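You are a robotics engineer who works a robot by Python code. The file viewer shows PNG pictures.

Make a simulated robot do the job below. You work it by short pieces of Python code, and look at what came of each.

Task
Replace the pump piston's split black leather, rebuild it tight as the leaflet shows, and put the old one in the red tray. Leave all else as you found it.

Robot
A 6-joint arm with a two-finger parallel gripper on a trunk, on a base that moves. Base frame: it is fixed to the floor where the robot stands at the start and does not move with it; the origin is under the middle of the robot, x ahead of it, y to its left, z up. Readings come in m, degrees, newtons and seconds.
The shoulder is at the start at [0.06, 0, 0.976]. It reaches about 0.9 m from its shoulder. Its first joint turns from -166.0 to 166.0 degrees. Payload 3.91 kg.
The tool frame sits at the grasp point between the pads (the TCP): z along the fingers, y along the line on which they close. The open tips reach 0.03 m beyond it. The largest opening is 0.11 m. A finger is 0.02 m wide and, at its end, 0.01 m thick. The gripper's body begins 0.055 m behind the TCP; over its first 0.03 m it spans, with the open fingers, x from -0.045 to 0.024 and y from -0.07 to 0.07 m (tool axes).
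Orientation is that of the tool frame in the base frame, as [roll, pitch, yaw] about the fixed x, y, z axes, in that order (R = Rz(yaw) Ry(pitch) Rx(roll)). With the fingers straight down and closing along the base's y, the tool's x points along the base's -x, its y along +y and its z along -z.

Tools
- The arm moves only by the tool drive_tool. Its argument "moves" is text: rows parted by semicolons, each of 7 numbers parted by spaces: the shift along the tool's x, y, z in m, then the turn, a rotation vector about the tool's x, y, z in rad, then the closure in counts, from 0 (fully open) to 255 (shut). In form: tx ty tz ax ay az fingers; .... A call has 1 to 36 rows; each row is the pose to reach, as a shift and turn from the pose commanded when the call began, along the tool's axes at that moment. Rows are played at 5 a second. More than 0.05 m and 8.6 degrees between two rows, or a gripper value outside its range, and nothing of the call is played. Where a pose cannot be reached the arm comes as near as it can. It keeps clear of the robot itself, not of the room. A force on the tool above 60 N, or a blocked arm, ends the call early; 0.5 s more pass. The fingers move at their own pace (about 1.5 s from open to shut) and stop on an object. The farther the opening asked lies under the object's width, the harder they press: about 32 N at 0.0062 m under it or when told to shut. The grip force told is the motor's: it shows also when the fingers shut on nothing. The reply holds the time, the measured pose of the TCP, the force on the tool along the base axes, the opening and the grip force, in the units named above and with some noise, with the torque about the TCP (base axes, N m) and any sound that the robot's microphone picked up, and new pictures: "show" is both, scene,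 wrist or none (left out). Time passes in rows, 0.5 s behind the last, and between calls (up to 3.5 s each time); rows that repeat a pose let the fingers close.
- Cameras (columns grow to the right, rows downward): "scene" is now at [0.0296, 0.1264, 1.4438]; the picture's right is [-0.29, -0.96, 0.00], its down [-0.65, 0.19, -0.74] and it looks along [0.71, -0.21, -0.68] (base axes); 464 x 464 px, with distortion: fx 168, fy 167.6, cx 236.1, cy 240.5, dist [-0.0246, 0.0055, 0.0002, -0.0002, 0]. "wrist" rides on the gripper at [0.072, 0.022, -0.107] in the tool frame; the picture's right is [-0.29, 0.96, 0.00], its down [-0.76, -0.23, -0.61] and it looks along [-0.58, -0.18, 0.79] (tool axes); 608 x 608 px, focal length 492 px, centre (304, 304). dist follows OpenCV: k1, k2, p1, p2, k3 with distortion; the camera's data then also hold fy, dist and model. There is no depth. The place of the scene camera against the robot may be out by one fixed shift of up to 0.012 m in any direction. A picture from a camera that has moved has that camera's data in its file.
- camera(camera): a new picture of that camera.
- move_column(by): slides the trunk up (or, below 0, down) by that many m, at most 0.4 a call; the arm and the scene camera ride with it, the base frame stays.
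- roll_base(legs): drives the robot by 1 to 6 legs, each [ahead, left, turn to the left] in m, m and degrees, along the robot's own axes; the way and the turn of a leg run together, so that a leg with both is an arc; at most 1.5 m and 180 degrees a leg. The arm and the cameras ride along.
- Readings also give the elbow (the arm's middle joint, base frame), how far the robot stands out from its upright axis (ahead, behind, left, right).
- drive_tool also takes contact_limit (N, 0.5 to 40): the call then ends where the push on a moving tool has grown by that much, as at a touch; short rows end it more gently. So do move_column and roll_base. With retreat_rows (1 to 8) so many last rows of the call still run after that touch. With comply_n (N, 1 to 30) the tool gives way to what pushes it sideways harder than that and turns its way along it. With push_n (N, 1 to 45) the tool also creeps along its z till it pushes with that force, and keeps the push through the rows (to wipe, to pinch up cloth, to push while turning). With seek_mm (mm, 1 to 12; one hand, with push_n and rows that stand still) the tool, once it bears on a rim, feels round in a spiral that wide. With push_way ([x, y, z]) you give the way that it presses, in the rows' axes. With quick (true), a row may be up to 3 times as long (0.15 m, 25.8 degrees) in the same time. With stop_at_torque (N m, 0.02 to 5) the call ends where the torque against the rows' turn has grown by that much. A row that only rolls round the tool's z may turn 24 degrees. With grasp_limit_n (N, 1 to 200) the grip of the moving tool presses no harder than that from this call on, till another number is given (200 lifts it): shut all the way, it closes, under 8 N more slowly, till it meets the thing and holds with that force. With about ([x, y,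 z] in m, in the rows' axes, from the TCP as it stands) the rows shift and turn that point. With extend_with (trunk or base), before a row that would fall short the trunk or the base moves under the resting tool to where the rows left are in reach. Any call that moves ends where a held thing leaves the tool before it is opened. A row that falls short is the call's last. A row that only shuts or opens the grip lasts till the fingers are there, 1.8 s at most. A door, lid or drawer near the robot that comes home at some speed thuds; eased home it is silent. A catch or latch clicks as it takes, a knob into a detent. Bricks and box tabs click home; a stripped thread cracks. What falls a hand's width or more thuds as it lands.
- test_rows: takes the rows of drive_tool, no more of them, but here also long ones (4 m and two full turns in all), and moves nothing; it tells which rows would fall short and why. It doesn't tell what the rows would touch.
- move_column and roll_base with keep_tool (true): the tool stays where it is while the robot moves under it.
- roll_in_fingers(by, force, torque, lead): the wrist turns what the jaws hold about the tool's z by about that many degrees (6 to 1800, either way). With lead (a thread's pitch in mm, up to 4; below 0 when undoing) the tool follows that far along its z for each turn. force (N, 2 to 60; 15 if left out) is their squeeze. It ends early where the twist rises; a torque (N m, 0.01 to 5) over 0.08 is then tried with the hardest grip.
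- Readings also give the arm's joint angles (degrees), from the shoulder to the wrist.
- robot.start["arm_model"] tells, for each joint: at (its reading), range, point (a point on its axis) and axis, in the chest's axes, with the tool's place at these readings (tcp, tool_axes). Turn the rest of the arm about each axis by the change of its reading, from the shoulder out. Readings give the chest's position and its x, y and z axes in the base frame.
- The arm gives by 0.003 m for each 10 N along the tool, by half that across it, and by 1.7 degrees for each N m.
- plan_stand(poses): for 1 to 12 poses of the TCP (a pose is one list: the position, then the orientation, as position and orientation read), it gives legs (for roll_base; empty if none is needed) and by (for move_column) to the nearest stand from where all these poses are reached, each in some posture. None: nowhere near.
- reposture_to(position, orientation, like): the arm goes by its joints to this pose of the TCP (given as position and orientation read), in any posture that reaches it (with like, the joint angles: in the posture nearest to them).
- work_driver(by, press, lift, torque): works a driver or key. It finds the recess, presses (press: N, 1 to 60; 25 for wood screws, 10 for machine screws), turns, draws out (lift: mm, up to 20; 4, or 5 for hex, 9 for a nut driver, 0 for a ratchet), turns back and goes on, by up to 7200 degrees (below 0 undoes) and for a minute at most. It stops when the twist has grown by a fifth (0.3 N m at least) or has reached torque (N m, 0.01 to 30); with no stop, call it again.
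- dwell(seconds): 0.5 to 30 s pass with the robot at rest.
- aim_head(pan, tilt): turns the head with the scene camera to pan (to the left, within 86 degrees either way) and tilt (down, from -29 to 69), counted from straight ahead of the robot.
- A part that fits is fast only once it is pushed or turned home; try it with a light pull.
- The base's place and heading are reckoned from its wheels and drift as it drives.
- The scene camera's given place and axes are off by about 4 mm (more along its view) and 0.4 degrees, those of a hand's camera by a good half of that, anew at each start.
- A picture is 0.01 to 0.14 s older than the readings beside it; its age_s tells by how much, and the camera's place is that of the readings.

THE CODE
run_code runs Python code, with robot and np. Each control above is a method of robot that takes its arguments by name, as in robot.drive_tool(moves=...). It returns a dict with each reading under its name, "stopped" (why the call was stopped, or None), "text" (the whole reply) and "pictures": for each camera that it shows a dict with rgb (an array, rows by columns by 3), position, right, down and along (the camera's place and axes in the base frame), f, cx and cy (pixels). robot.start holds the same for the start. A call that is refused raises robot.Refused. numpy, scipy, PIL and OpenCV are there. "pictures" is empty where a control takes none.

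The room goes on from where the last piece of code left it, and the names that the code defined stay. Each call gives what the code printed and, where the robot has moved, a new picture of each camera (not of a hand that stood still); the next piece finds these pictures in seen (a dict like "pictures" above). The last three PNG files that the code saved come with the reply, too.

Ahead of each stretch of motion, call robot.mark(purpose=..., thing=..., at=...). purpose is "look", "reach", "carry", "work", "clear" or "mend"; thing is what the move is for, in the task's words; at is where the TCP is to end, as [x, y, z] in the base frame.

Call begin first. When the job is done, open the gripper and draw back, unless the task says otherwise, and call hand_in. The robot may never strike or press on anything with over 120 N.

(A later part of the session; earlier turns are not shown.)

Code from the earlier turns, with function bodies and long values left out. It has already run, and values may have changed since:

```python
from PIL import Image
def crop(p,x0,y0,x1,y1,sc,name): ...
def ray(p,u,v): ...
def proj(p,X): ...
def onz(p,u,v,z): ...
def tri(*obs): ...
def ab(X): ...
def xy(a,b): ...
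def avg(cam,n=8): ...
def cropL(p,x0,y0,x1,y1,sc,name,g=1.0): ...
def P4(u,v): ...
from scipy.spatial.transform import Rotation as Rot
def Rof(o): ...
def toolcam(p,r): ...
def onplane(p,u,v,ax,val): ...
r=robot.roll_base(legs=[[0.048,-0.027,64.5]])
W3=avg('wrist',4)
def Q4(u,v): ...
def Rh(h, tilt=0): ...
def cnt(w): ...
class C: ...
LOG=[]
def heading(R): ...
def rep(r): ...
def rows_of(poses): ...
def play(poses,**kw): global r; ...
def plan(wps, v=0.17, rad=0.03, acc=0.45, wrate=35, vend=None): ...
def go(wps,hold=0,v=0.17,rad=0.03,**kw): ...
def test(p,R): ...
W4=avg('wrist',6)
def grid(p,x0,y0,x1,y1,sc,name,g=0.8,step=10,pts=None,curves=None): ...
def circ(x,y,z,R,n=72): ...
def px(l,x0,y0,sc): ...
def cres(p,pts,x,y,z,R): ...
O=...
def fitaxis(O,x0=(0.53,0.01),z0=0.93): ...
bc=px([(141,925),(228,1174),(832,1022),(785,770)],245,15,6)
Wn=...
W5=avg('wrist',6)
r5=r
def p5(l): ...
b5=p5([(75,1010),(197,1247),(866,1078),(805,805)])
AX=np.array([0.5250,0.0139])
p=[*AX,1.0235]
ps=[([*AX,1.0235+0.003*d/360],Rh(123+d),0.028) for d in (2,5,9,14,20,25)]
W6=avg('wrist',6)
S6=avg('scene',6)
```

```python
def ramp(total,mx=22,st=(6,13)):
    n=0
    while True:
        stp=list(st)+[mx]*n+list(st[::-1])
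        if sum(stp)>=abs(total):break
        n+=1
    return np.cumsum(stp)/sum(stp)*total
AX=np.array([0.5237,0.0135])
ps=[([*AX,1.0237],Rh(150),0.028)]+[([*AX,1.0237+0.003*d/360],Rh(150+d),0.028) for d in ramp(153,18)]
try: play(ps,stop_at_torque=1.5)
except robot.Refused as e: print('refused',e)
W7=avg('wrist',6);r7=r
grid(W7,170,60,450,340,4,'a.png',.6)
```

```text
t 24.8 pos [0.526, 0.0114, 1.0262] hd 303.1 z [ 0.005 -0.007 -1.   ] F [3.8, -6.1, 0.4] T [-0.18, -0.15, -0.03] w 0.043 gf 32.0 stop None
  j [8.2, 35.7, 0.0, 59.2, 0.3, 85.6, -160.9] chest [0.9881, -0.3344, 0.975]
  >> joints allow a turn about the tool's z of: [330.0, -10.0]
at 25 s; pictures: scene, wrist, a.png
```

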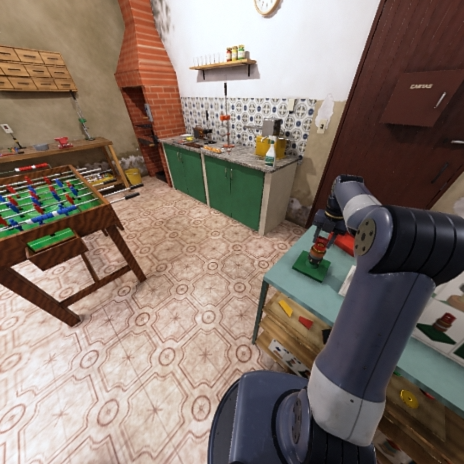

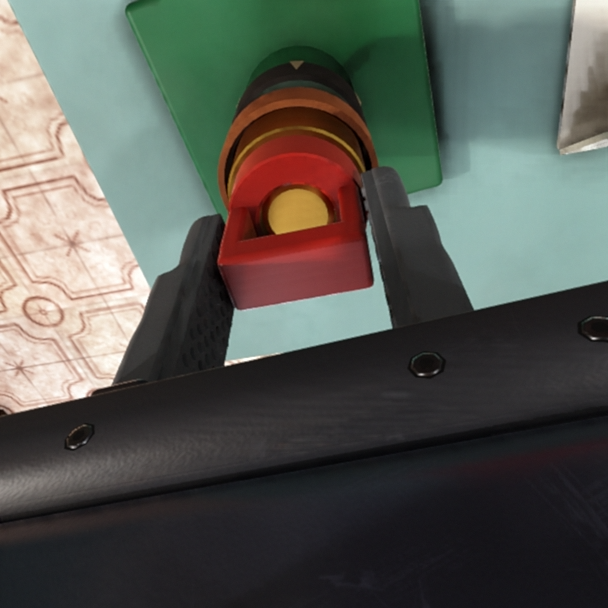

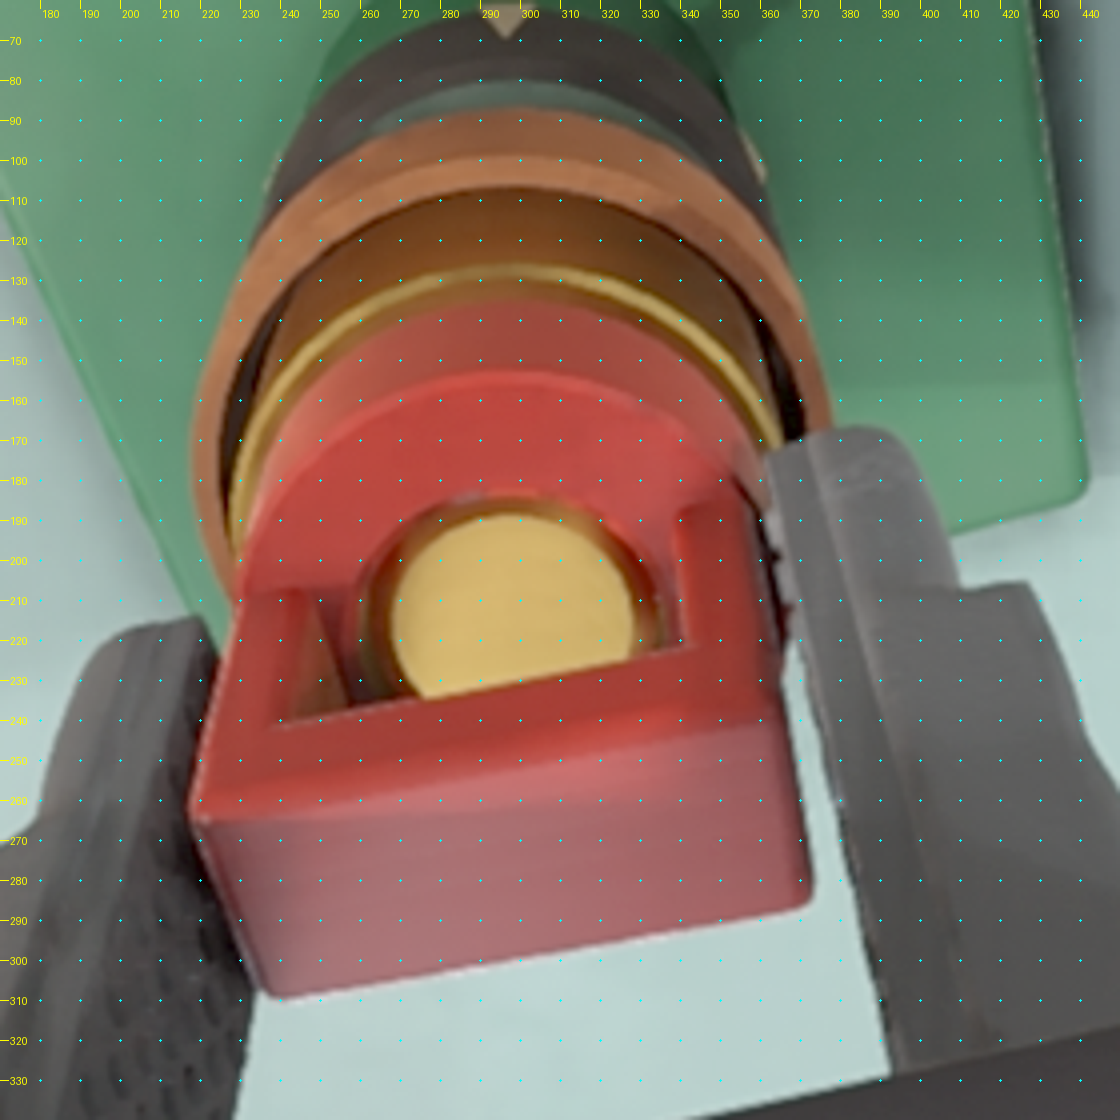

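```python
AX=np.array([0.5250,0.0124])
def windback(h0,h1,z1,wopen=0.058,wshut=0.03):
    p0=C.p.copy();p1=np.array([*AX,z1])
    ps=[(p0,Rh(h0),wopen)]
    for d in ramp(h1-h0,23): ps.append((p0+(p1-p0)*d/(h1-h0),Rh(h0+d),wopen))
    ps+=[(p1,Rh(h1),wshut)]
    return ps
def rows_of(poses):
    out=[];prev=np.zeros(3)
    for p,R,w in poses:
        d=C.R.T@(np.array(p)-C.p);rv=Rot.from_matrix(C.R.T@R).as_rotvec()
        n=np.linalg.norm(rv)
        if n>1e-6:
            alt=rv*(1-2*np.pi/n)
            if np.linalg.norm(alt-prev)<np.linalg.norm(rv-prev):rv=alt
        prev=rv
        out.append(' '.join('%.5f'%x for x in[*d,*rv])+' %d'%round(cnt(w)))
    return '; '.join(out)
play(windback(303,-17,1.012))
print(C.p)
```

```text
t 30.9 pos [0.5244, 0.0102, 1.0136] hd 343.0 z [-0.003  0.001 -1.   ] F [-1.8, -2.4, 0.7] T [0.08, 0.0, -0.06] w 0.0437 gf 31.9 stop None
  j [8.1, 35.6, 0.0, 61.3, 0.1, 82.9, 159.1] chest [0.9877, -0.3341, 0.9751]
  >> joints allow a turn about the tool's z of: [10.0, -330.0]
[0.525  0.0124 1.012 ]
at 31 s; pictures: scene, wrist
```

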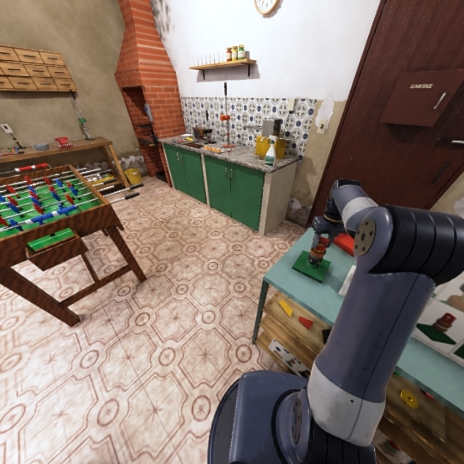

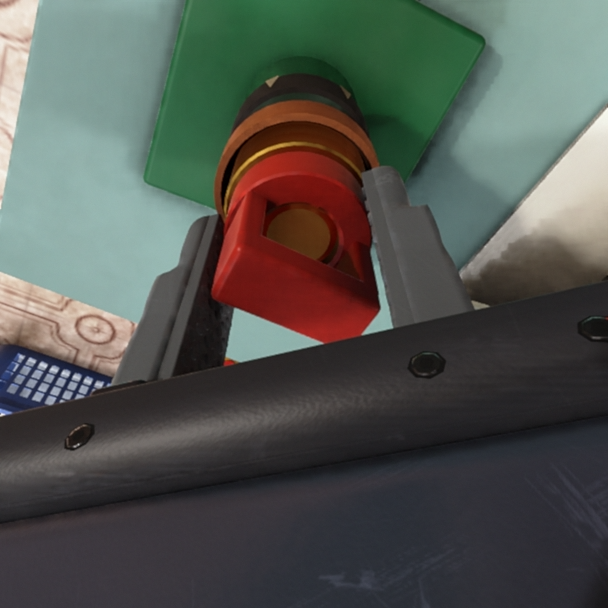

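```python
W8=avg('wrist',4);r8=r
AX=np.array([0.5249,0.0120])
def turn(h0,h1,dz,w=0.03,mx=20):
    p0=C.p.copy();p1=np.array([*AX,p0[2]+dz])
    return [(p0+(p1-p0)*d/(h1-h0),Rh(h0+d),w) for d in ramp(h1-h0,mx)]
play(turn(-17,303,0.0037),stop_at_torque=1.0)
W9=avg('wrist',6);r9=r
grid(W9,170,60,450,360,4,'a.png',.6)
```

```text
t 35.2 pos [0.5257, 0.0105, 1.0158] hd 303.3 z [ 0.001  0.001 -1.   ] F [-1.5, -1.7, -2.4] T [0.04, 0.07, -0.02] w 0.0437 gf 31.9 stop None
  j [8.1, 35.6, 0.0, 60.9, 0.0, 83.4, -161.0] chest [0.9882, -0.3347, 0.976]
  >> joints allow a turn about the tool's z of: [330.0, -10.0]
at 35 s; pictures: scene, wrist, a.png
```

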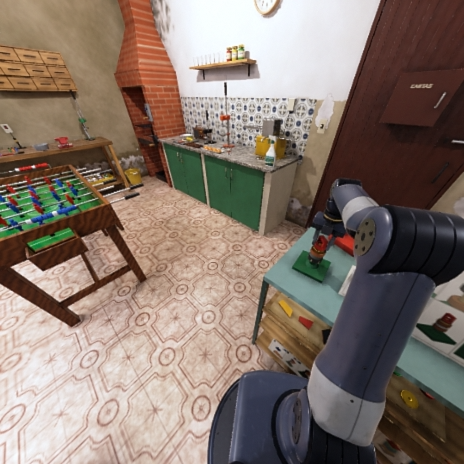

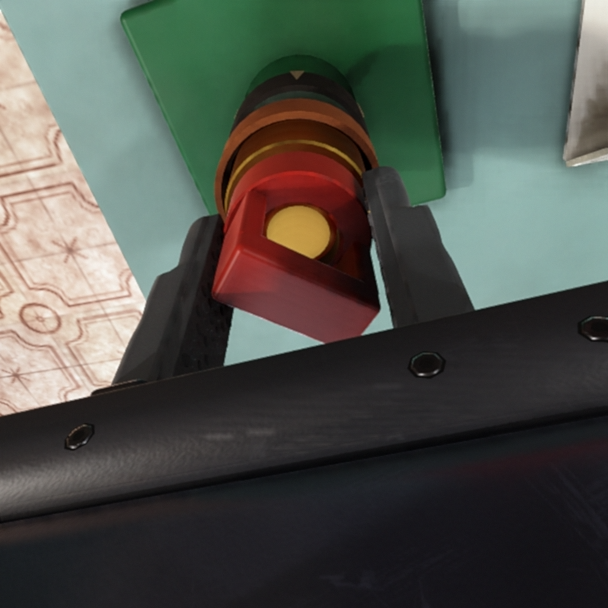

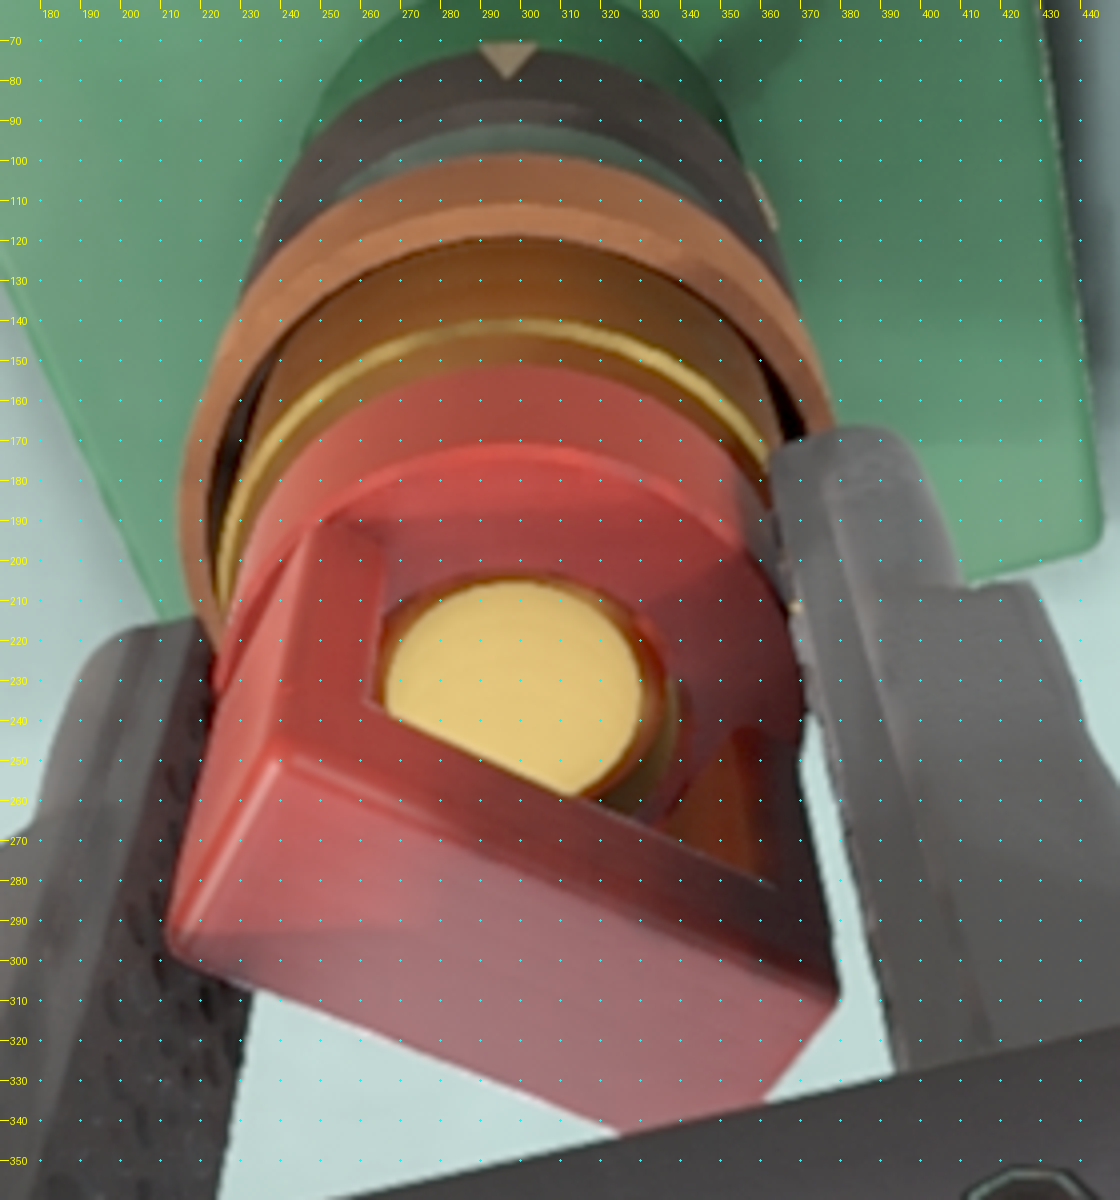

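```python
AX=np.array([0.5247,0.0118])
play(windback(303,-17,1.013))
play(turn(-17,303,0.0042),stop_at_torque=1.0)
W10=avg('wrist',6);r10=r
grid(W10,170,60,450,360,4,'a.png',.6)
```

```text
t 40.1 pos [0.5253, 0.012, 1.0134] hd 343.2 z [ 0.001 -0.002 -1.   ] F [-0.5, -1.9, -0.3] T [-0.06, 0.02, -0.01] w 0.0431 gf 31.4 stop None
  j [8.1, 35.8, 0.0, 61.0, 0.0, 83.3, 159.1] chest [0.9884, -0.3347, 0.976]
  >> joints allow a turn about the tool's z of: [10.0, -330.0]
t 44.3 pos [0.5254, 0.0112, 1.0153] hd 303.1 z [ 0.001 -0.001 -1.   ] F [-0.8, -2.7, -4.4] T [0.06, 0.07, -0.05] w 0.0431 gf 31.8 stop None
  j [8.2, 35.6, 0.0, 61.0, 0.1, 83.4, -161.0] chest [0.9881, -0.3347, 0.976]
  >> joints allow a turn about the tool's z of: [330.0, -10.0]
at 44 s; pictures: scene, wrist, a.png
```

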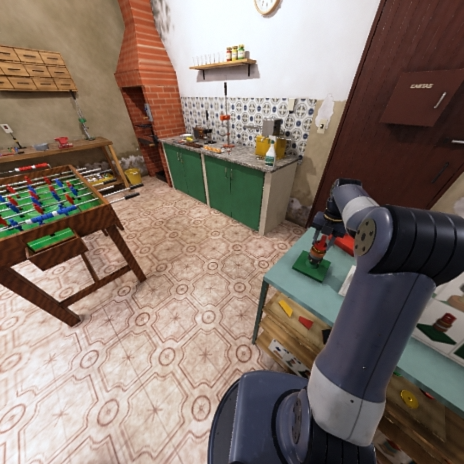

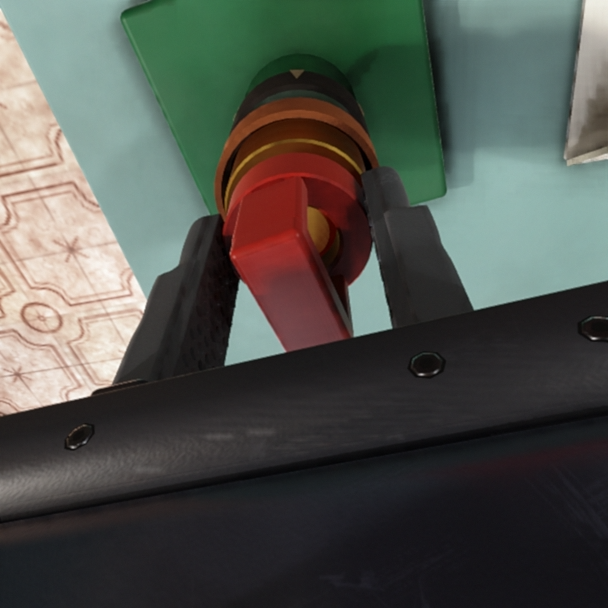

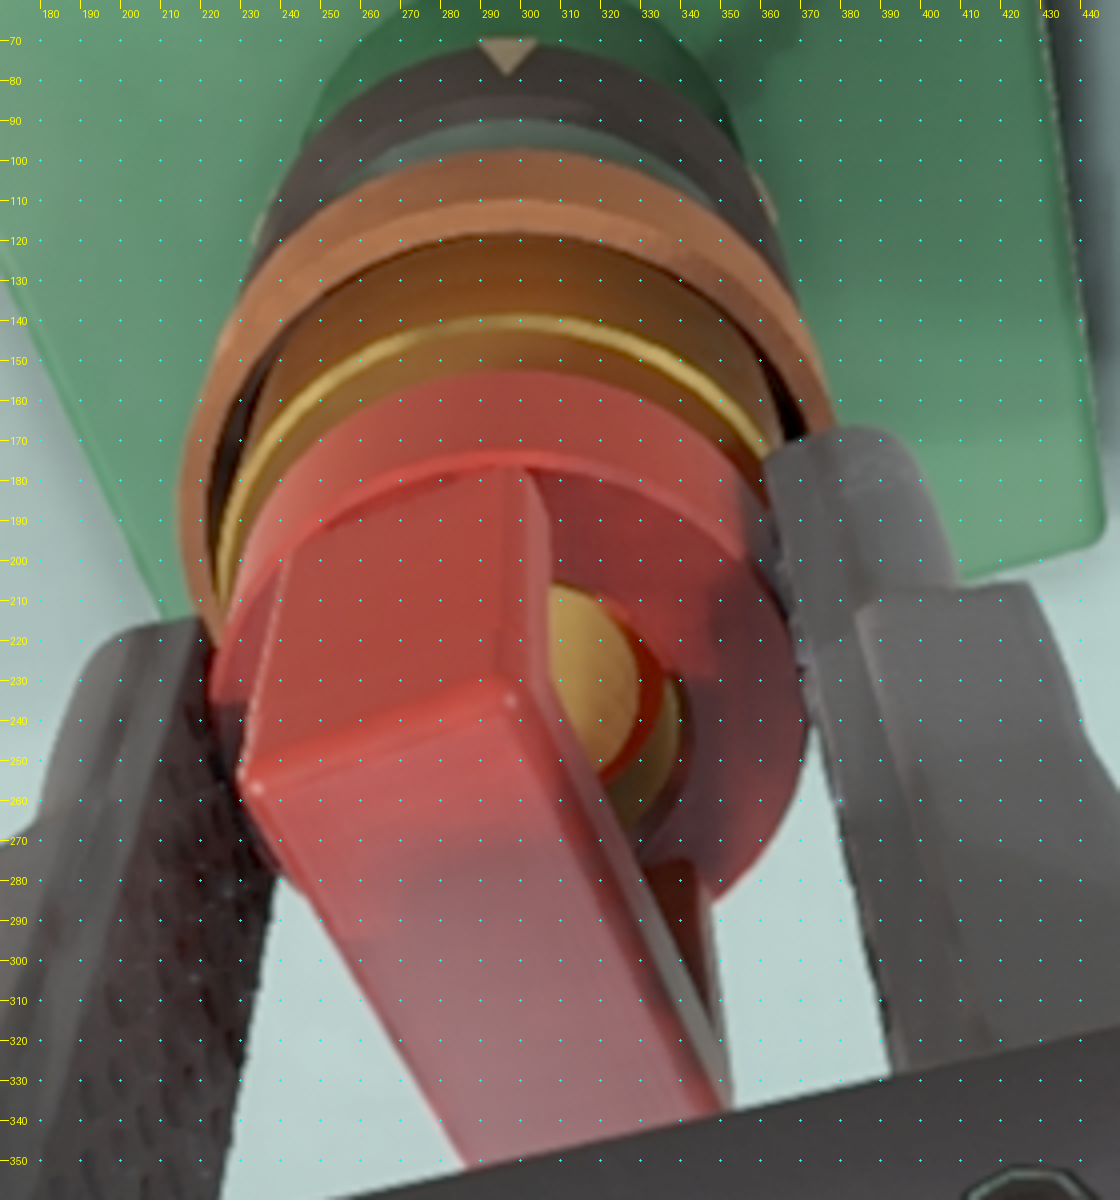

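```python
AX=np.array([0.5246,0.0114])
play(windback(303,-17,1.0145))
play(turn(-17,303,0.0042),stop_at_torque=1.0)
W11=avg('wrist',6);r11=r
grid(W11,170,60,450,360,4,'a.png',.6)
```

```text
t 49.6 pos [0.5257, 0.011, 1.0148] hd 343.1 z [-0.004 -0.002 -1.   ] F [-0.3, -2.0, 0.7] T [-0.06, 0.04, 0.0] w 0.0431 gf 32.4 stop None
  j [8.3, 35.5, 0.0, 61.2, 0.3, 83.1, 159.0] chest [0.9884, -0.3348, 0.976]
  >> joints allow a turn about the tool's z of: [10.0, -330.0]
t 53.8 pos [0.525, 0.0116, 1.0172] hd 303.1 z [-0.002  0.001 -1.   ] F [1.5, -0.7, -5.1] T [0.02, 0.02, -0.03] w 0.0431 gf 32.0 stop None
  j [8.1, 35.4, 0.0, 61.0, 0.1, 83.4, -160.8] chest [0.9882, -0.3344, 0.976]
  >> joints allow a turn about the tool's z of: [330.0, -10.0]
at 54 s; pictures: scene, wrist, a.png
```

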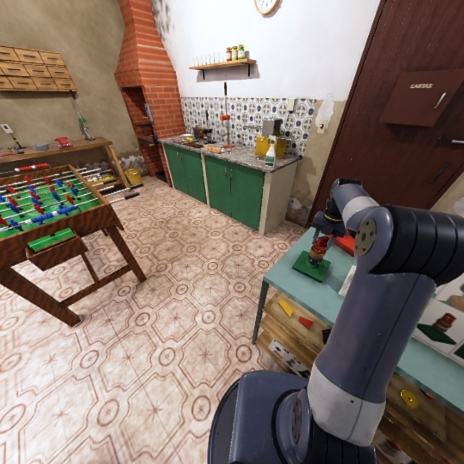

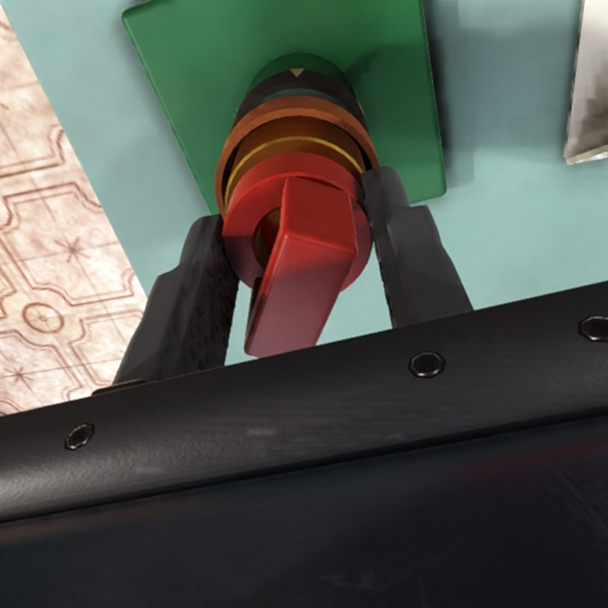

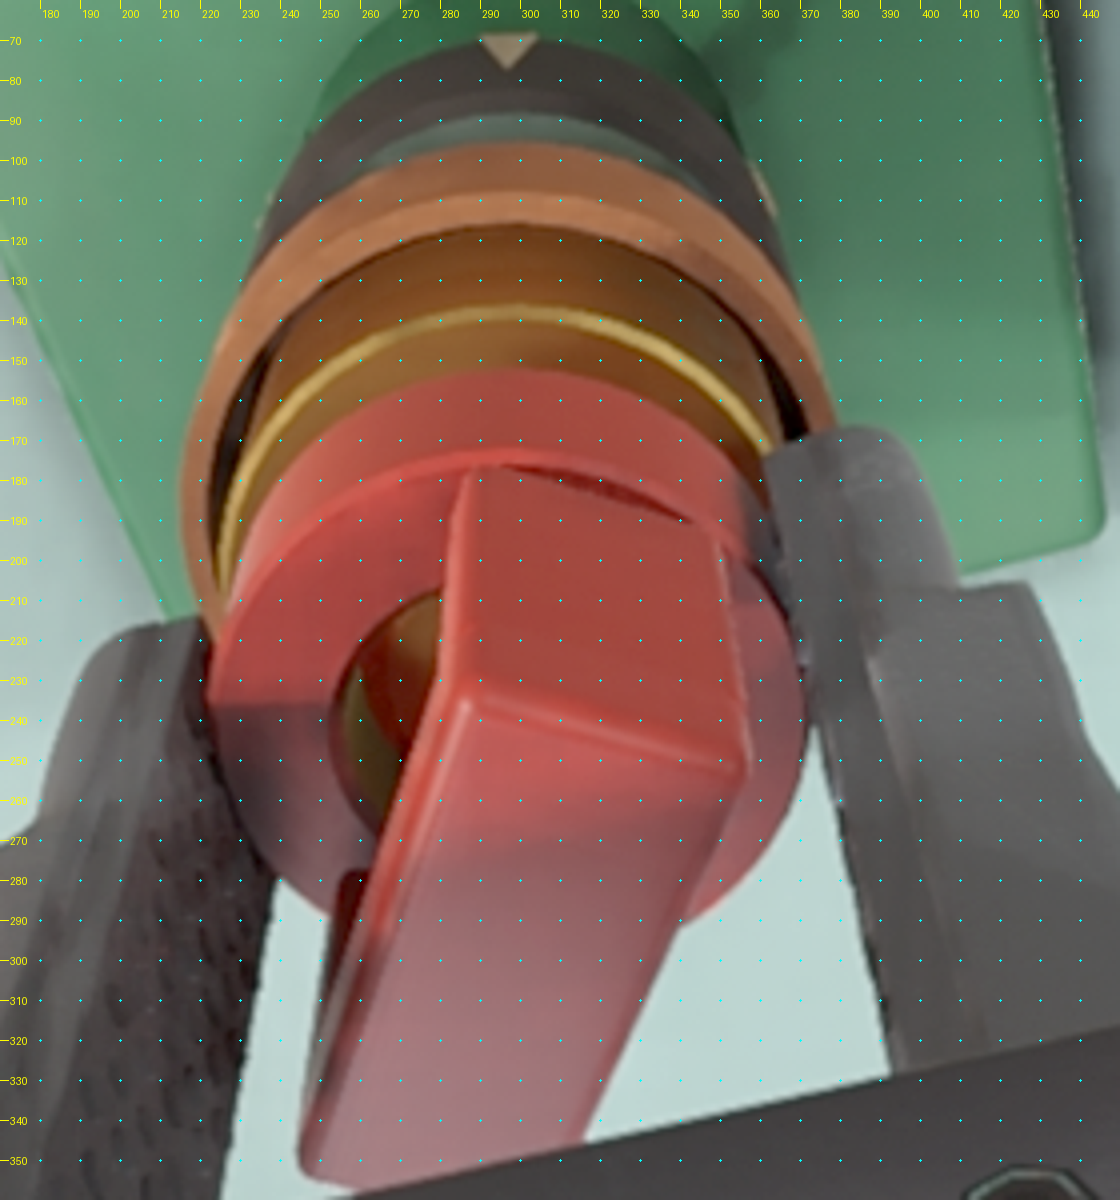

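```python
AX=np.array([0.5247,0.0112])
play(windback(303,-17,1.0165))
play(turn(-17,303,0.004),stop_at_torque=1.0)
W12=avg('wrist',6);r12=r
grid(W12,170,60,450,360,4,'a.png',.6)
```

```text
t 58.9 pos [0.525, 0.0112, 1.0176] hd 343.0 z [ 0.001 -0.002 -1.   ] F [-0.8, -0.2, 0.2] T [-0.05, 0.03, -0.05] w 0.0435 gf 31.9 stop None
  j [8.1, 35.6, 0.0, 60.6, 0.0, 83.9, 159.2] chest [0.9884, -0.3346, 0.976]
  >> joints allow a turn about the tool's z of: [10.0, -330.0]
t 63.1 pos [0.525, 0.0133, 1.0215] hd 303.2 z [ 0.002 -0.003 -1.   ] F [-0.1, -0.1, -2.9] T [0.0, 0.03, -0.03] w 0.0433 gf 32.3 stop None
  j [8.2, 35.6, 0.0, 60.1, 0.1, 84.5, -161.0] chest [0.9883, -0.3346, 0.976]
  >> joints allow a turn about the tool's z of: [330.0, -10.0]
at 63 s; pictures: scene, wrist, a.png
```

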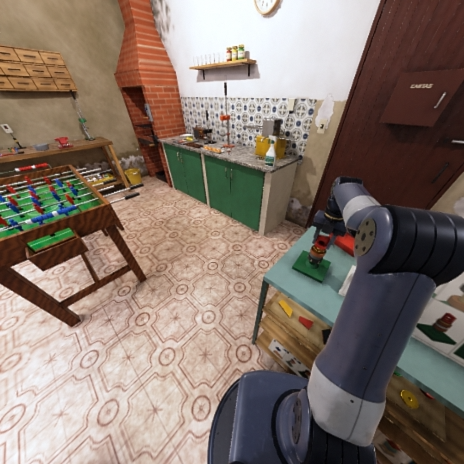

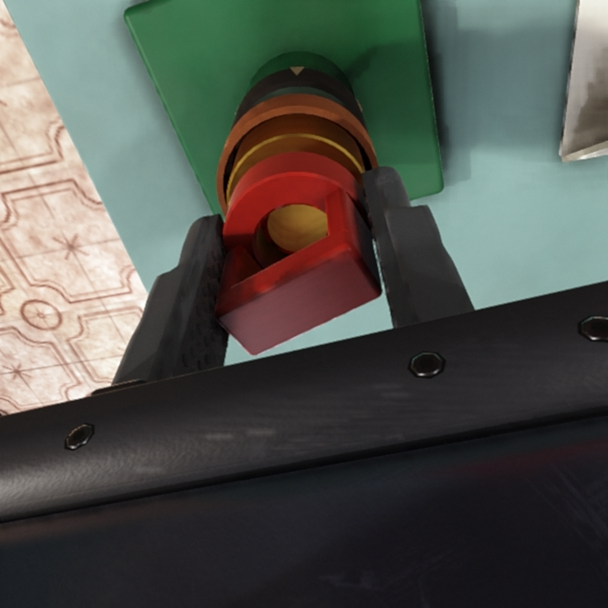

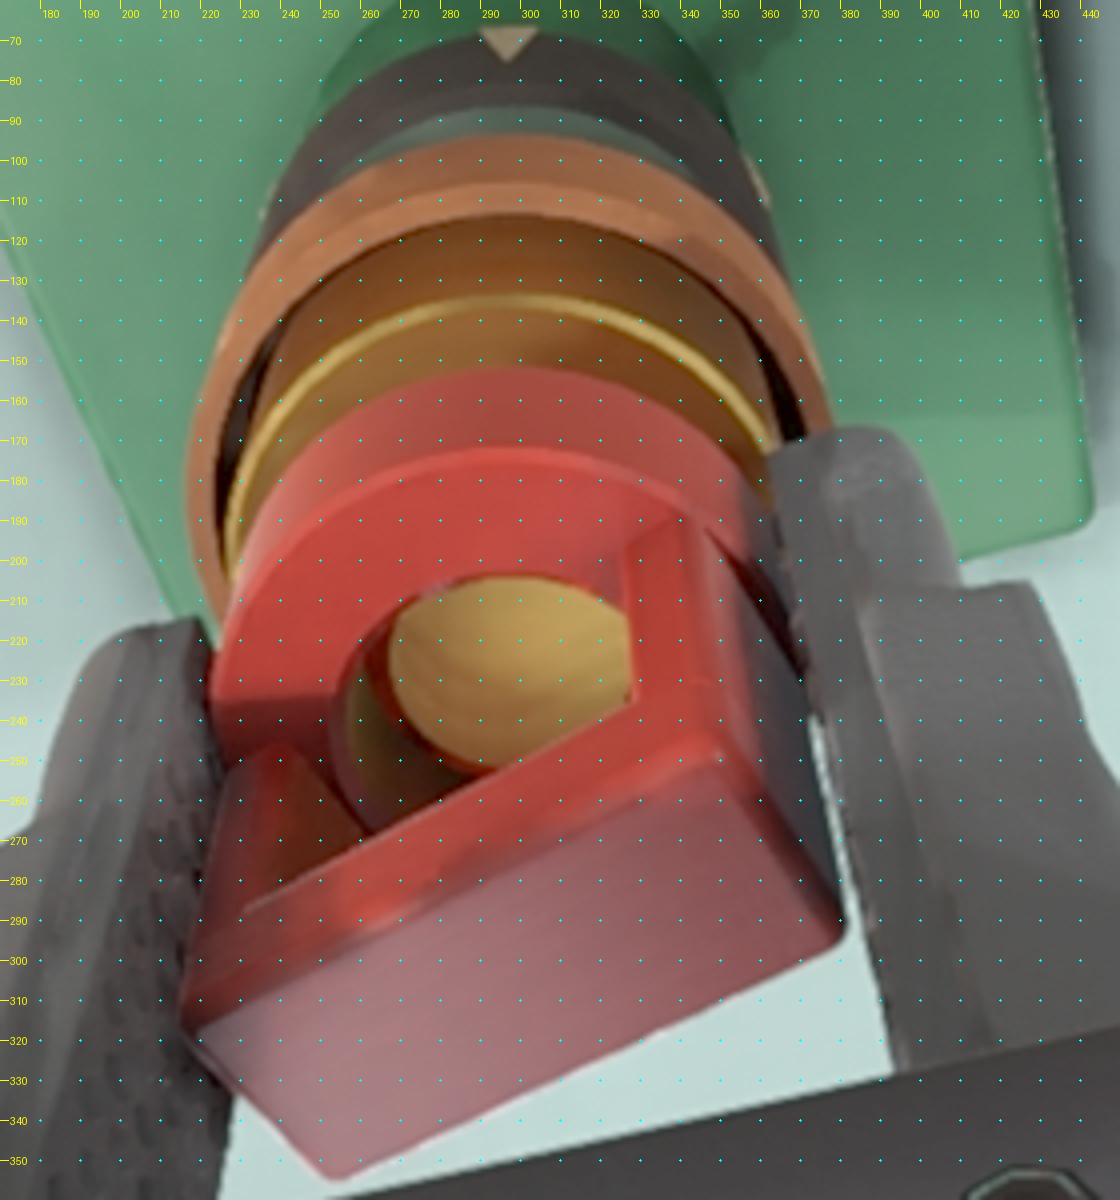

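```python
PN=xy(0.10,0.05)
robot.mark(purpose="carry",thing="pump piston's red nut",at=[*map(float,PN),0.895])
play([([*AX,1.0205+d],Rh(303),0.03) for d in(0.002,0.005,0.009,0.014,0.019)],contact_limit=6)
W13=avg('wrist',6);r13=r
```

```text
t 64.6 pos [0.5255, 0.0116, 1.0394] hd 303.1 z [ 0.001 -0.001 -1.   ] F [-1.1, 0.6, -1.8] T [0.02, 0.0, 0.02] w 0.0433 gf 32.4 stop None
  j [8.1, 35.0, 0.0, 57.6, 0.1, 87.5, -160.8] chest [0.9884, -0.3345, 0.976]
  >> joints allow a turn about the tool's z of: [330.0, -10.0]
at 65 s; pictures: scene, wrist
```

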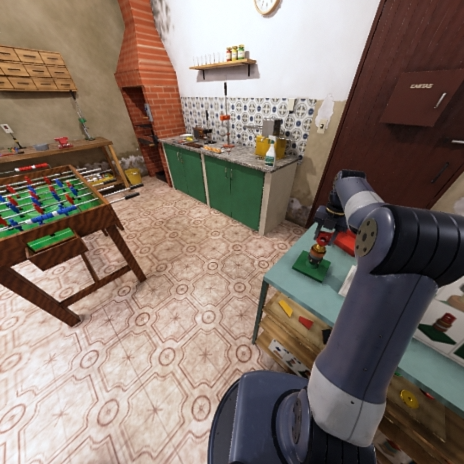

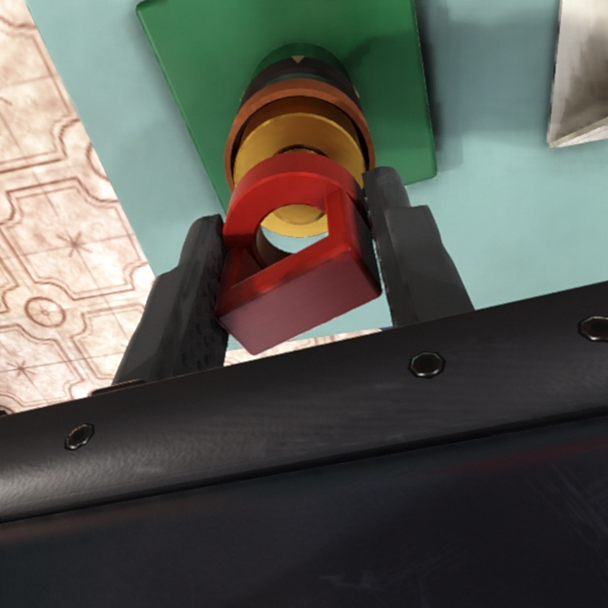

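```python
def tile(ims,name):
    h=max(i.size[1] for i in ims);o=Image.new('RGB',(sum(i.size[0] for i in ims),h));x=0
    for i in ims:o.paste(i,(x,0));x+=i.size[0]
    o.save(name)
def g(p,u,v,h=20,sc=8):
    import io
    b=io.BytesIO();b.name='t.png';grid(p,u-h,v-h,u+h,v+h,sc,b,.7);b.seek(0);return Image.open(b).copy()
tile([g(W5,135,20),g(W13,436,175),g(W5,440,184),g(W13,140,20)],'a.png')
tile([g(W5,20,40),g(W13,550,145),g(W3,285,140),g(W3,382,170)],'b.png')
```

```text
at 65 s; pictures: a.png, b.png
```

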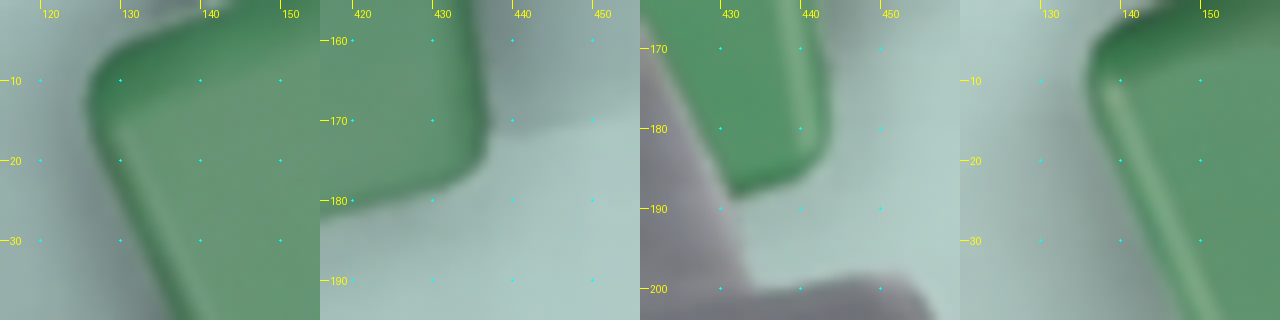

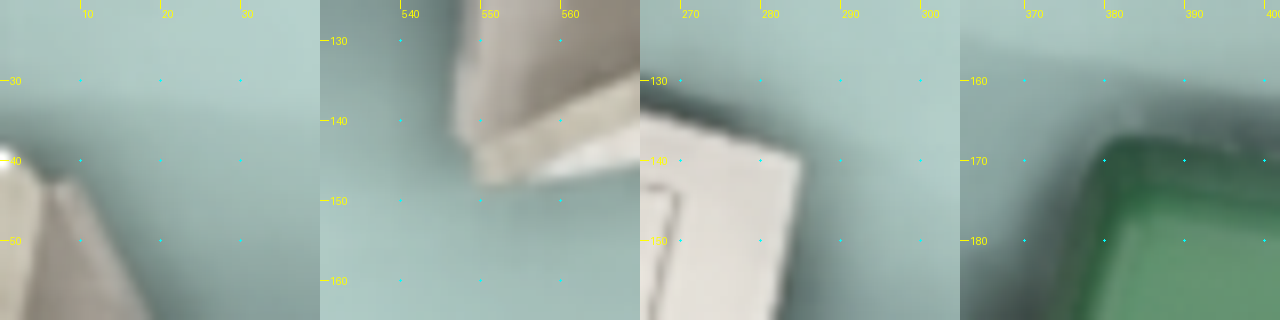

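```python
a1=tri((W5,129,16),(W13,434,175.5),(W3,382,175));a2=tri((W5,441,183),(W13,138,11));print(a1,a2,(a1[0]+a2[0])/2)
print(tri((W5,9,42),(W13,546.5,142)),tri((W3,285.3,139.5),(W13,549,148)))
for z in(.85,.857):
    print([ab(onz(W3,u,v,z)) for u,v in[(598,0),(608,4)]],[ab(onz(W13,u,v,z)) for u,v in[(228,351),(385,327),(30,5),(150,270)]])
```

```text
(array([ 0.6133, -0.0073,  0.8669]), [0.002, 0.0028, 0.0013]) (array([0.4354, 0.0293, 0.8653]), [0.0023, 0.0023]) [0.5243 0.011  0.8661]
(array([0.6769, 0.0247, 0.8488]), [0.0022, 0.0022]) (array([0.6746, 0.0237, 0.8552]), [0.0009, 0.0009])
[array([0.1284, 0.0001]), array([0.1215, 0.0005])] [array([0.0416, 0.0037]), array([ 0.1707, -0.0014]), array([0.0224, 0.2603]), array([0.0131, 0.0928])]
[array([0.132 , 0.0002]), array([0.1253, 0.0006])] [array([0.0446, 0.0097]), array([0.1706, 0.0047]), array([0.0258, 0.2603]), array([0.0168, 0.0967])]
at 65 s; pictures: none, as the robot has not moved
```

```python
PN=xy(0.11,0.062);PB=xy(0.215,0.06);PL=xy(0.32,0.054);PG=xy(0.43,0.05)
robot.mark(purpose="carry",thing="pump piston's red nut",at=[*map(float,PN),0.892])
m=AX+0.65*(PN-AX)
ps=plan([([*m,1.04],Rh(222),None),([*PN,0.985],Rh(165),None),([*PN,0.903],Rh(123),None)],wrate=40)
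print(len(ps));play(ps)
play([([*PN,z],Rh(123),0.03) for z in np.arange(0.900,0.882,-0.002)],contact_limit=3)
W14=avg('wrist',4);r14=r
```

```text
25
t 70.0 pos [0.55, -0.1148, 0.9047] hd 123.3 z [ 0.002  0.003 -1.   ] F [-0.6, 0.2, -1.3] T [0.01, 0.0, 0.01] w 0.0433 gf 32.4 stop None
  j [-3.3, 29.8, 0.0, 90.8, -0.1, 59.4, 30.6] chest [0.9884, -0.3348, 0.976]
  >> joints allow a turn about the tool's z of: [140.0, -200.0]
t 72.1 pos [0.5516, -0.1159, 0.892] hd 123.3 z [ 0.001  0.002 -1.   ] F [-0.1, -0.2, -1.5] T [-0.01, 0.03, 0.02] w 0.0433 gf 31.9 stop stopped in row 8: the force on the tool changed by as much as was asked; the commanded pose now lies on the row's line, as far along as the tool got
  j [-3.3, 31.0, 0.0, 91.6, -0.1, 57.4, 30.6] chest [0.9885, -0.3348, 0.976]
  >> joints allow a turn about the tool's z of: [140.0, -200.0]
  >> stopped in row 8: the force on the tool changed by as much as was asked; the commanded pose now lies on the row's line, as far along as the tool got
at 72 s; pictures: scene, wrist
```

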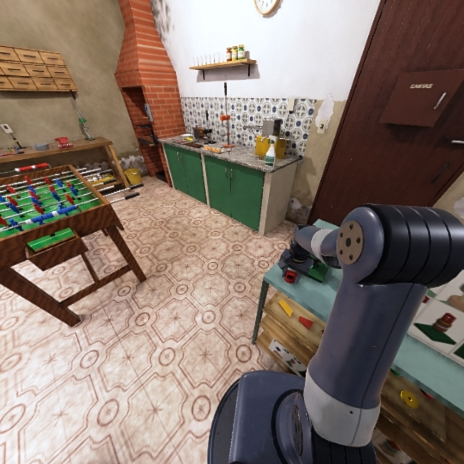

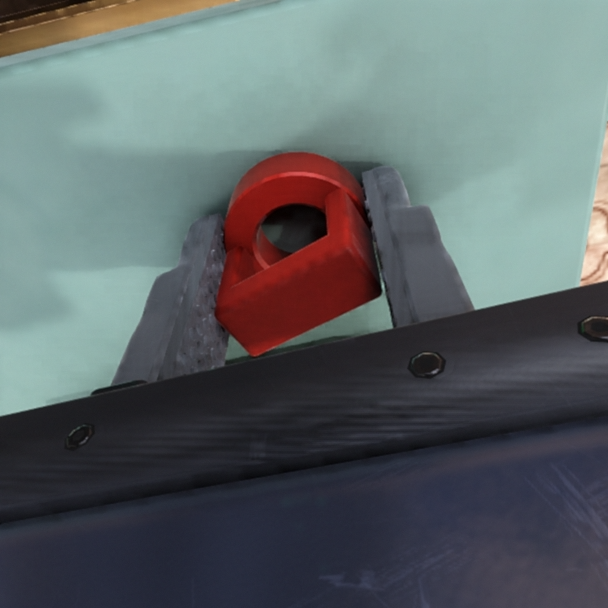

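```python
def play(poses,**kw):
    global r
    p0,R0=C.p.copy(),C.R.copy()
    r=robot.drive_tool(moves=rows_of(poses),**kw);LOG.append(r);rep(r)
    C.p,C.R,C.w=np.array(poses[-1][0],float),poses[-1][1],poses[-1][2]
    if r['stopped']:
        pm,Rm=np.array(r['position']),Rof(r['orientation']);best=None
        seq=[(p0,R0,C.w)]+list(poses)
        for (a,Ra,_),(b,Rb,wb) in zip(seq[:-1],seq[1:]):
            rv=Rot.from_matrix(Ra.T@Rb).as_rotvec()
            for f in np.linspace(0,1,41):
                p=np.array(a)+f*(np.array(b)-np.array(a));R=Ra@Rot.from_rotvec(f*rv).as_matrix()
                d=np.linalg.norm(p-pm)**2+(0.1*Rot.from_matrix(R.T@Rm).magnitude())**2
                if best is None or d<best[0]:best=(d,p,R,wb)
        _,C.p,C.R,C.w=best
    elif 'push_n' in kw: C.p[2]=r['position'][2]
    return r
C.p=np.array([*PN,0.8918]);C.R=Rh(123);ZN=0.8918
AX=np.array([0.5246,0.0113])
robot.mark(purpose="clear",thing="pump piston's red nut",at=[*map(float,PN),0.892])
play([(C.p,C.R,0.066)])
robot.mark(purpose="reach",thing="pump piston's brass plate",at=[*map(float,AX),0.9925])
go([([*PN,1.0],None,0.066),([*AX,1.035],None,0.066),([*AX,0.9925],None,0.066,0.08)],rad=0.04)
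W15=avg('wrist',6);r15=r
grid(W15,170,60,450,360,4,'a.png',.7)
```

```text
t 72.9 pos [0.5513, -0.1155, 0.8919] hd 123.3 z [ 0.002  0.003 -1.   ] F [0.8, 0.0, 0.9] T [-0.01, 0.0, -0.02] w 0.0665 gf 0.1 stop None
  j [-3.3, 31.1, 0.0, 91.5, -0.2, 57.5, 30.6] chest [0.9885, -0.3348, 0.976]
  >> mean force: [0.09, -0.26, -0.23]
  >> joints allow a turn about the tool's z of: [140.0, -200.0]
t 75.7 pos [0.526, 0.0126, 0.9922] hd 123.3 z [ 0.003  0.002 -1.   ] F [0.1, 0.1, -0.3] T [0.02, 0.0, -0.03] w 0.0665 gf 0.0 stop None
  j [8.1, 36.6, 0.0, 63.5, -0.2, 80.0, 19.1] chest [0.9884, -0.3346, 0.976]
  >> joints allow a turn about the tool's z of: [150.0, -190.0]
at 76 s; pictures: scene, wrist, a.png
```

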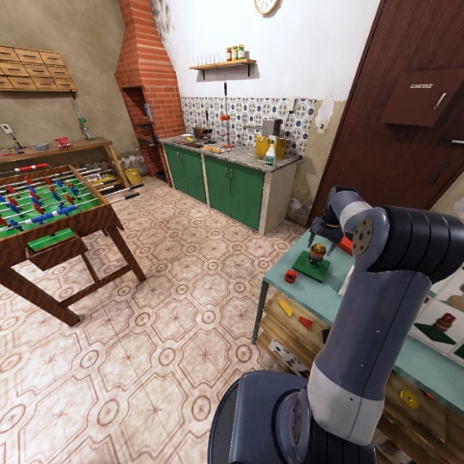

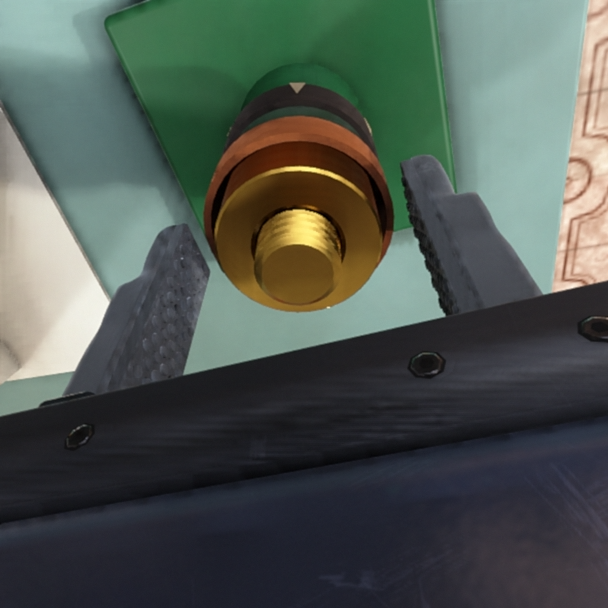

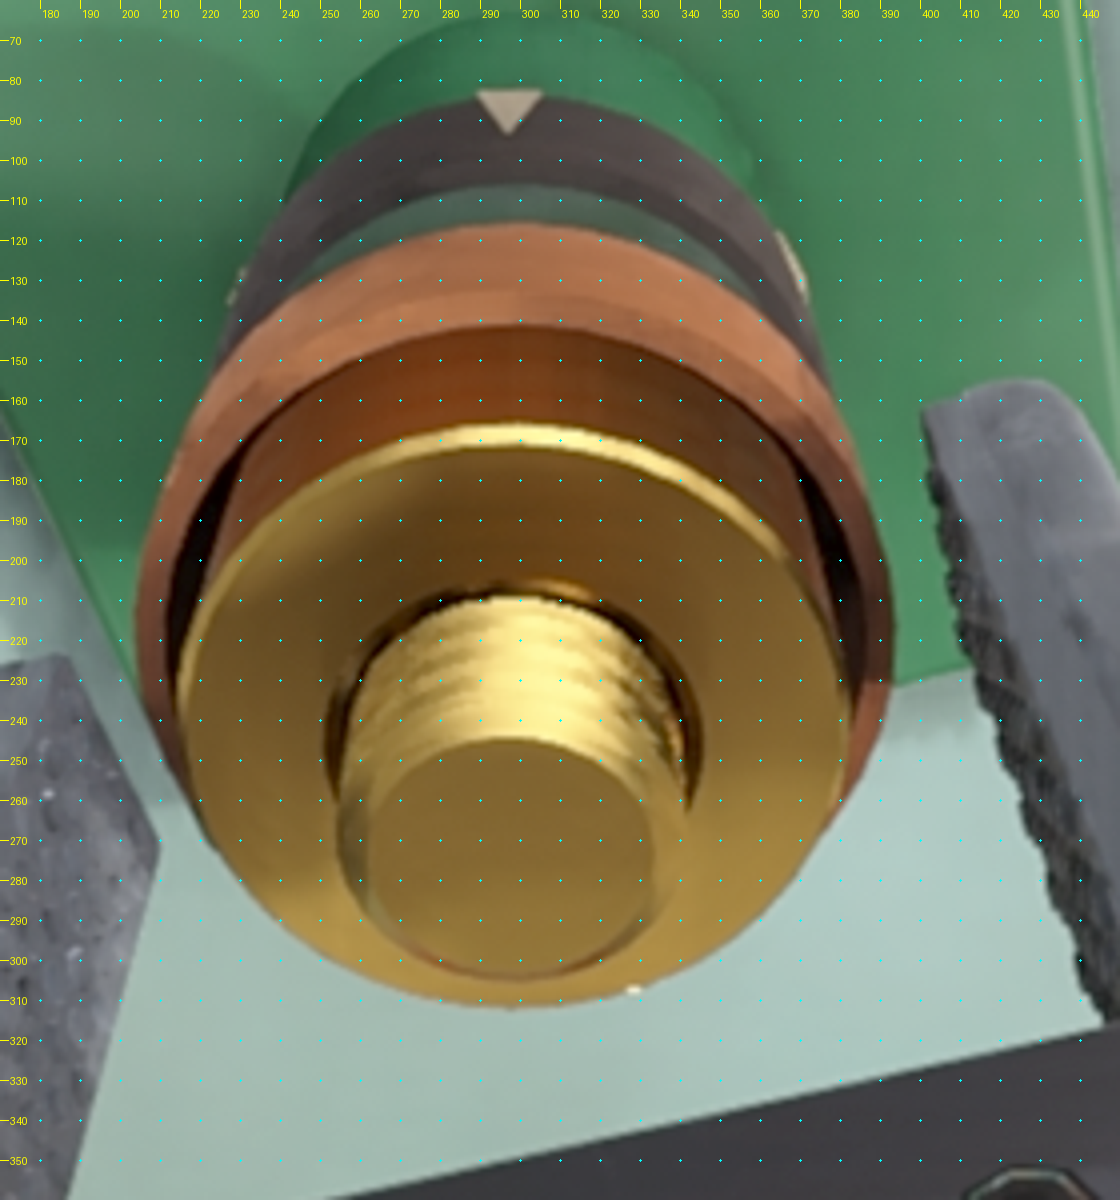

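```python
play([(C.p,C.R,0.036)])
W15g=avg('wrist',4)
robot.mark(purpose="carry",thing="pump piston's brass plate",at=[*map(float,PB),0.898])
play([([*AX,0.9925+d],Rh(123),0.036) for d in np.arange(0.005,0.0501,0.005)],contact_limit=14)
W16=avg('wrist',6);r16=r;S16=avg('scene',4)
grid(W16,170,40,450,340,4,'a.png',.7)
```

```text
t 76.3 pos [0.526, 0.0124, 0.9926] hd 123.3 z [ 0.004  0.003 -1.   ] F [0.7, -0.7, -0.2] T [0.01, -0.01, 0.02] w 0.0564 gf 31.8 stop None
  j [8.0, 36.6, 0.0, 63.5, -0.2, 80.1, 19.2] chest [0.9884, -0.3346, 0.976]
  >> mean force: [0.07, -0.28, 0.24]
  >> joints allow a turn about the tool's z of: [150.0, -190.0]
t 78.7 pos [0.5254, 0.0122, 1.0415] hd 123.3 z [ 0.003  0.002 -1.   ] F [-1.0, 0.7, -3.1] T [-0.02, -0.01, 0.02] w 0.0564 gf 31.6 stop None
  j [8.1, 34.9, 0.0, 57.4, -0.2, 87.8, 19.2] chest [0.9884, -0.3345, 0.976]
  >> joints allow a turn about the tool's z of: [150.0, -190.0]
at 79 s; pictures: scene, wrist, a.png
```

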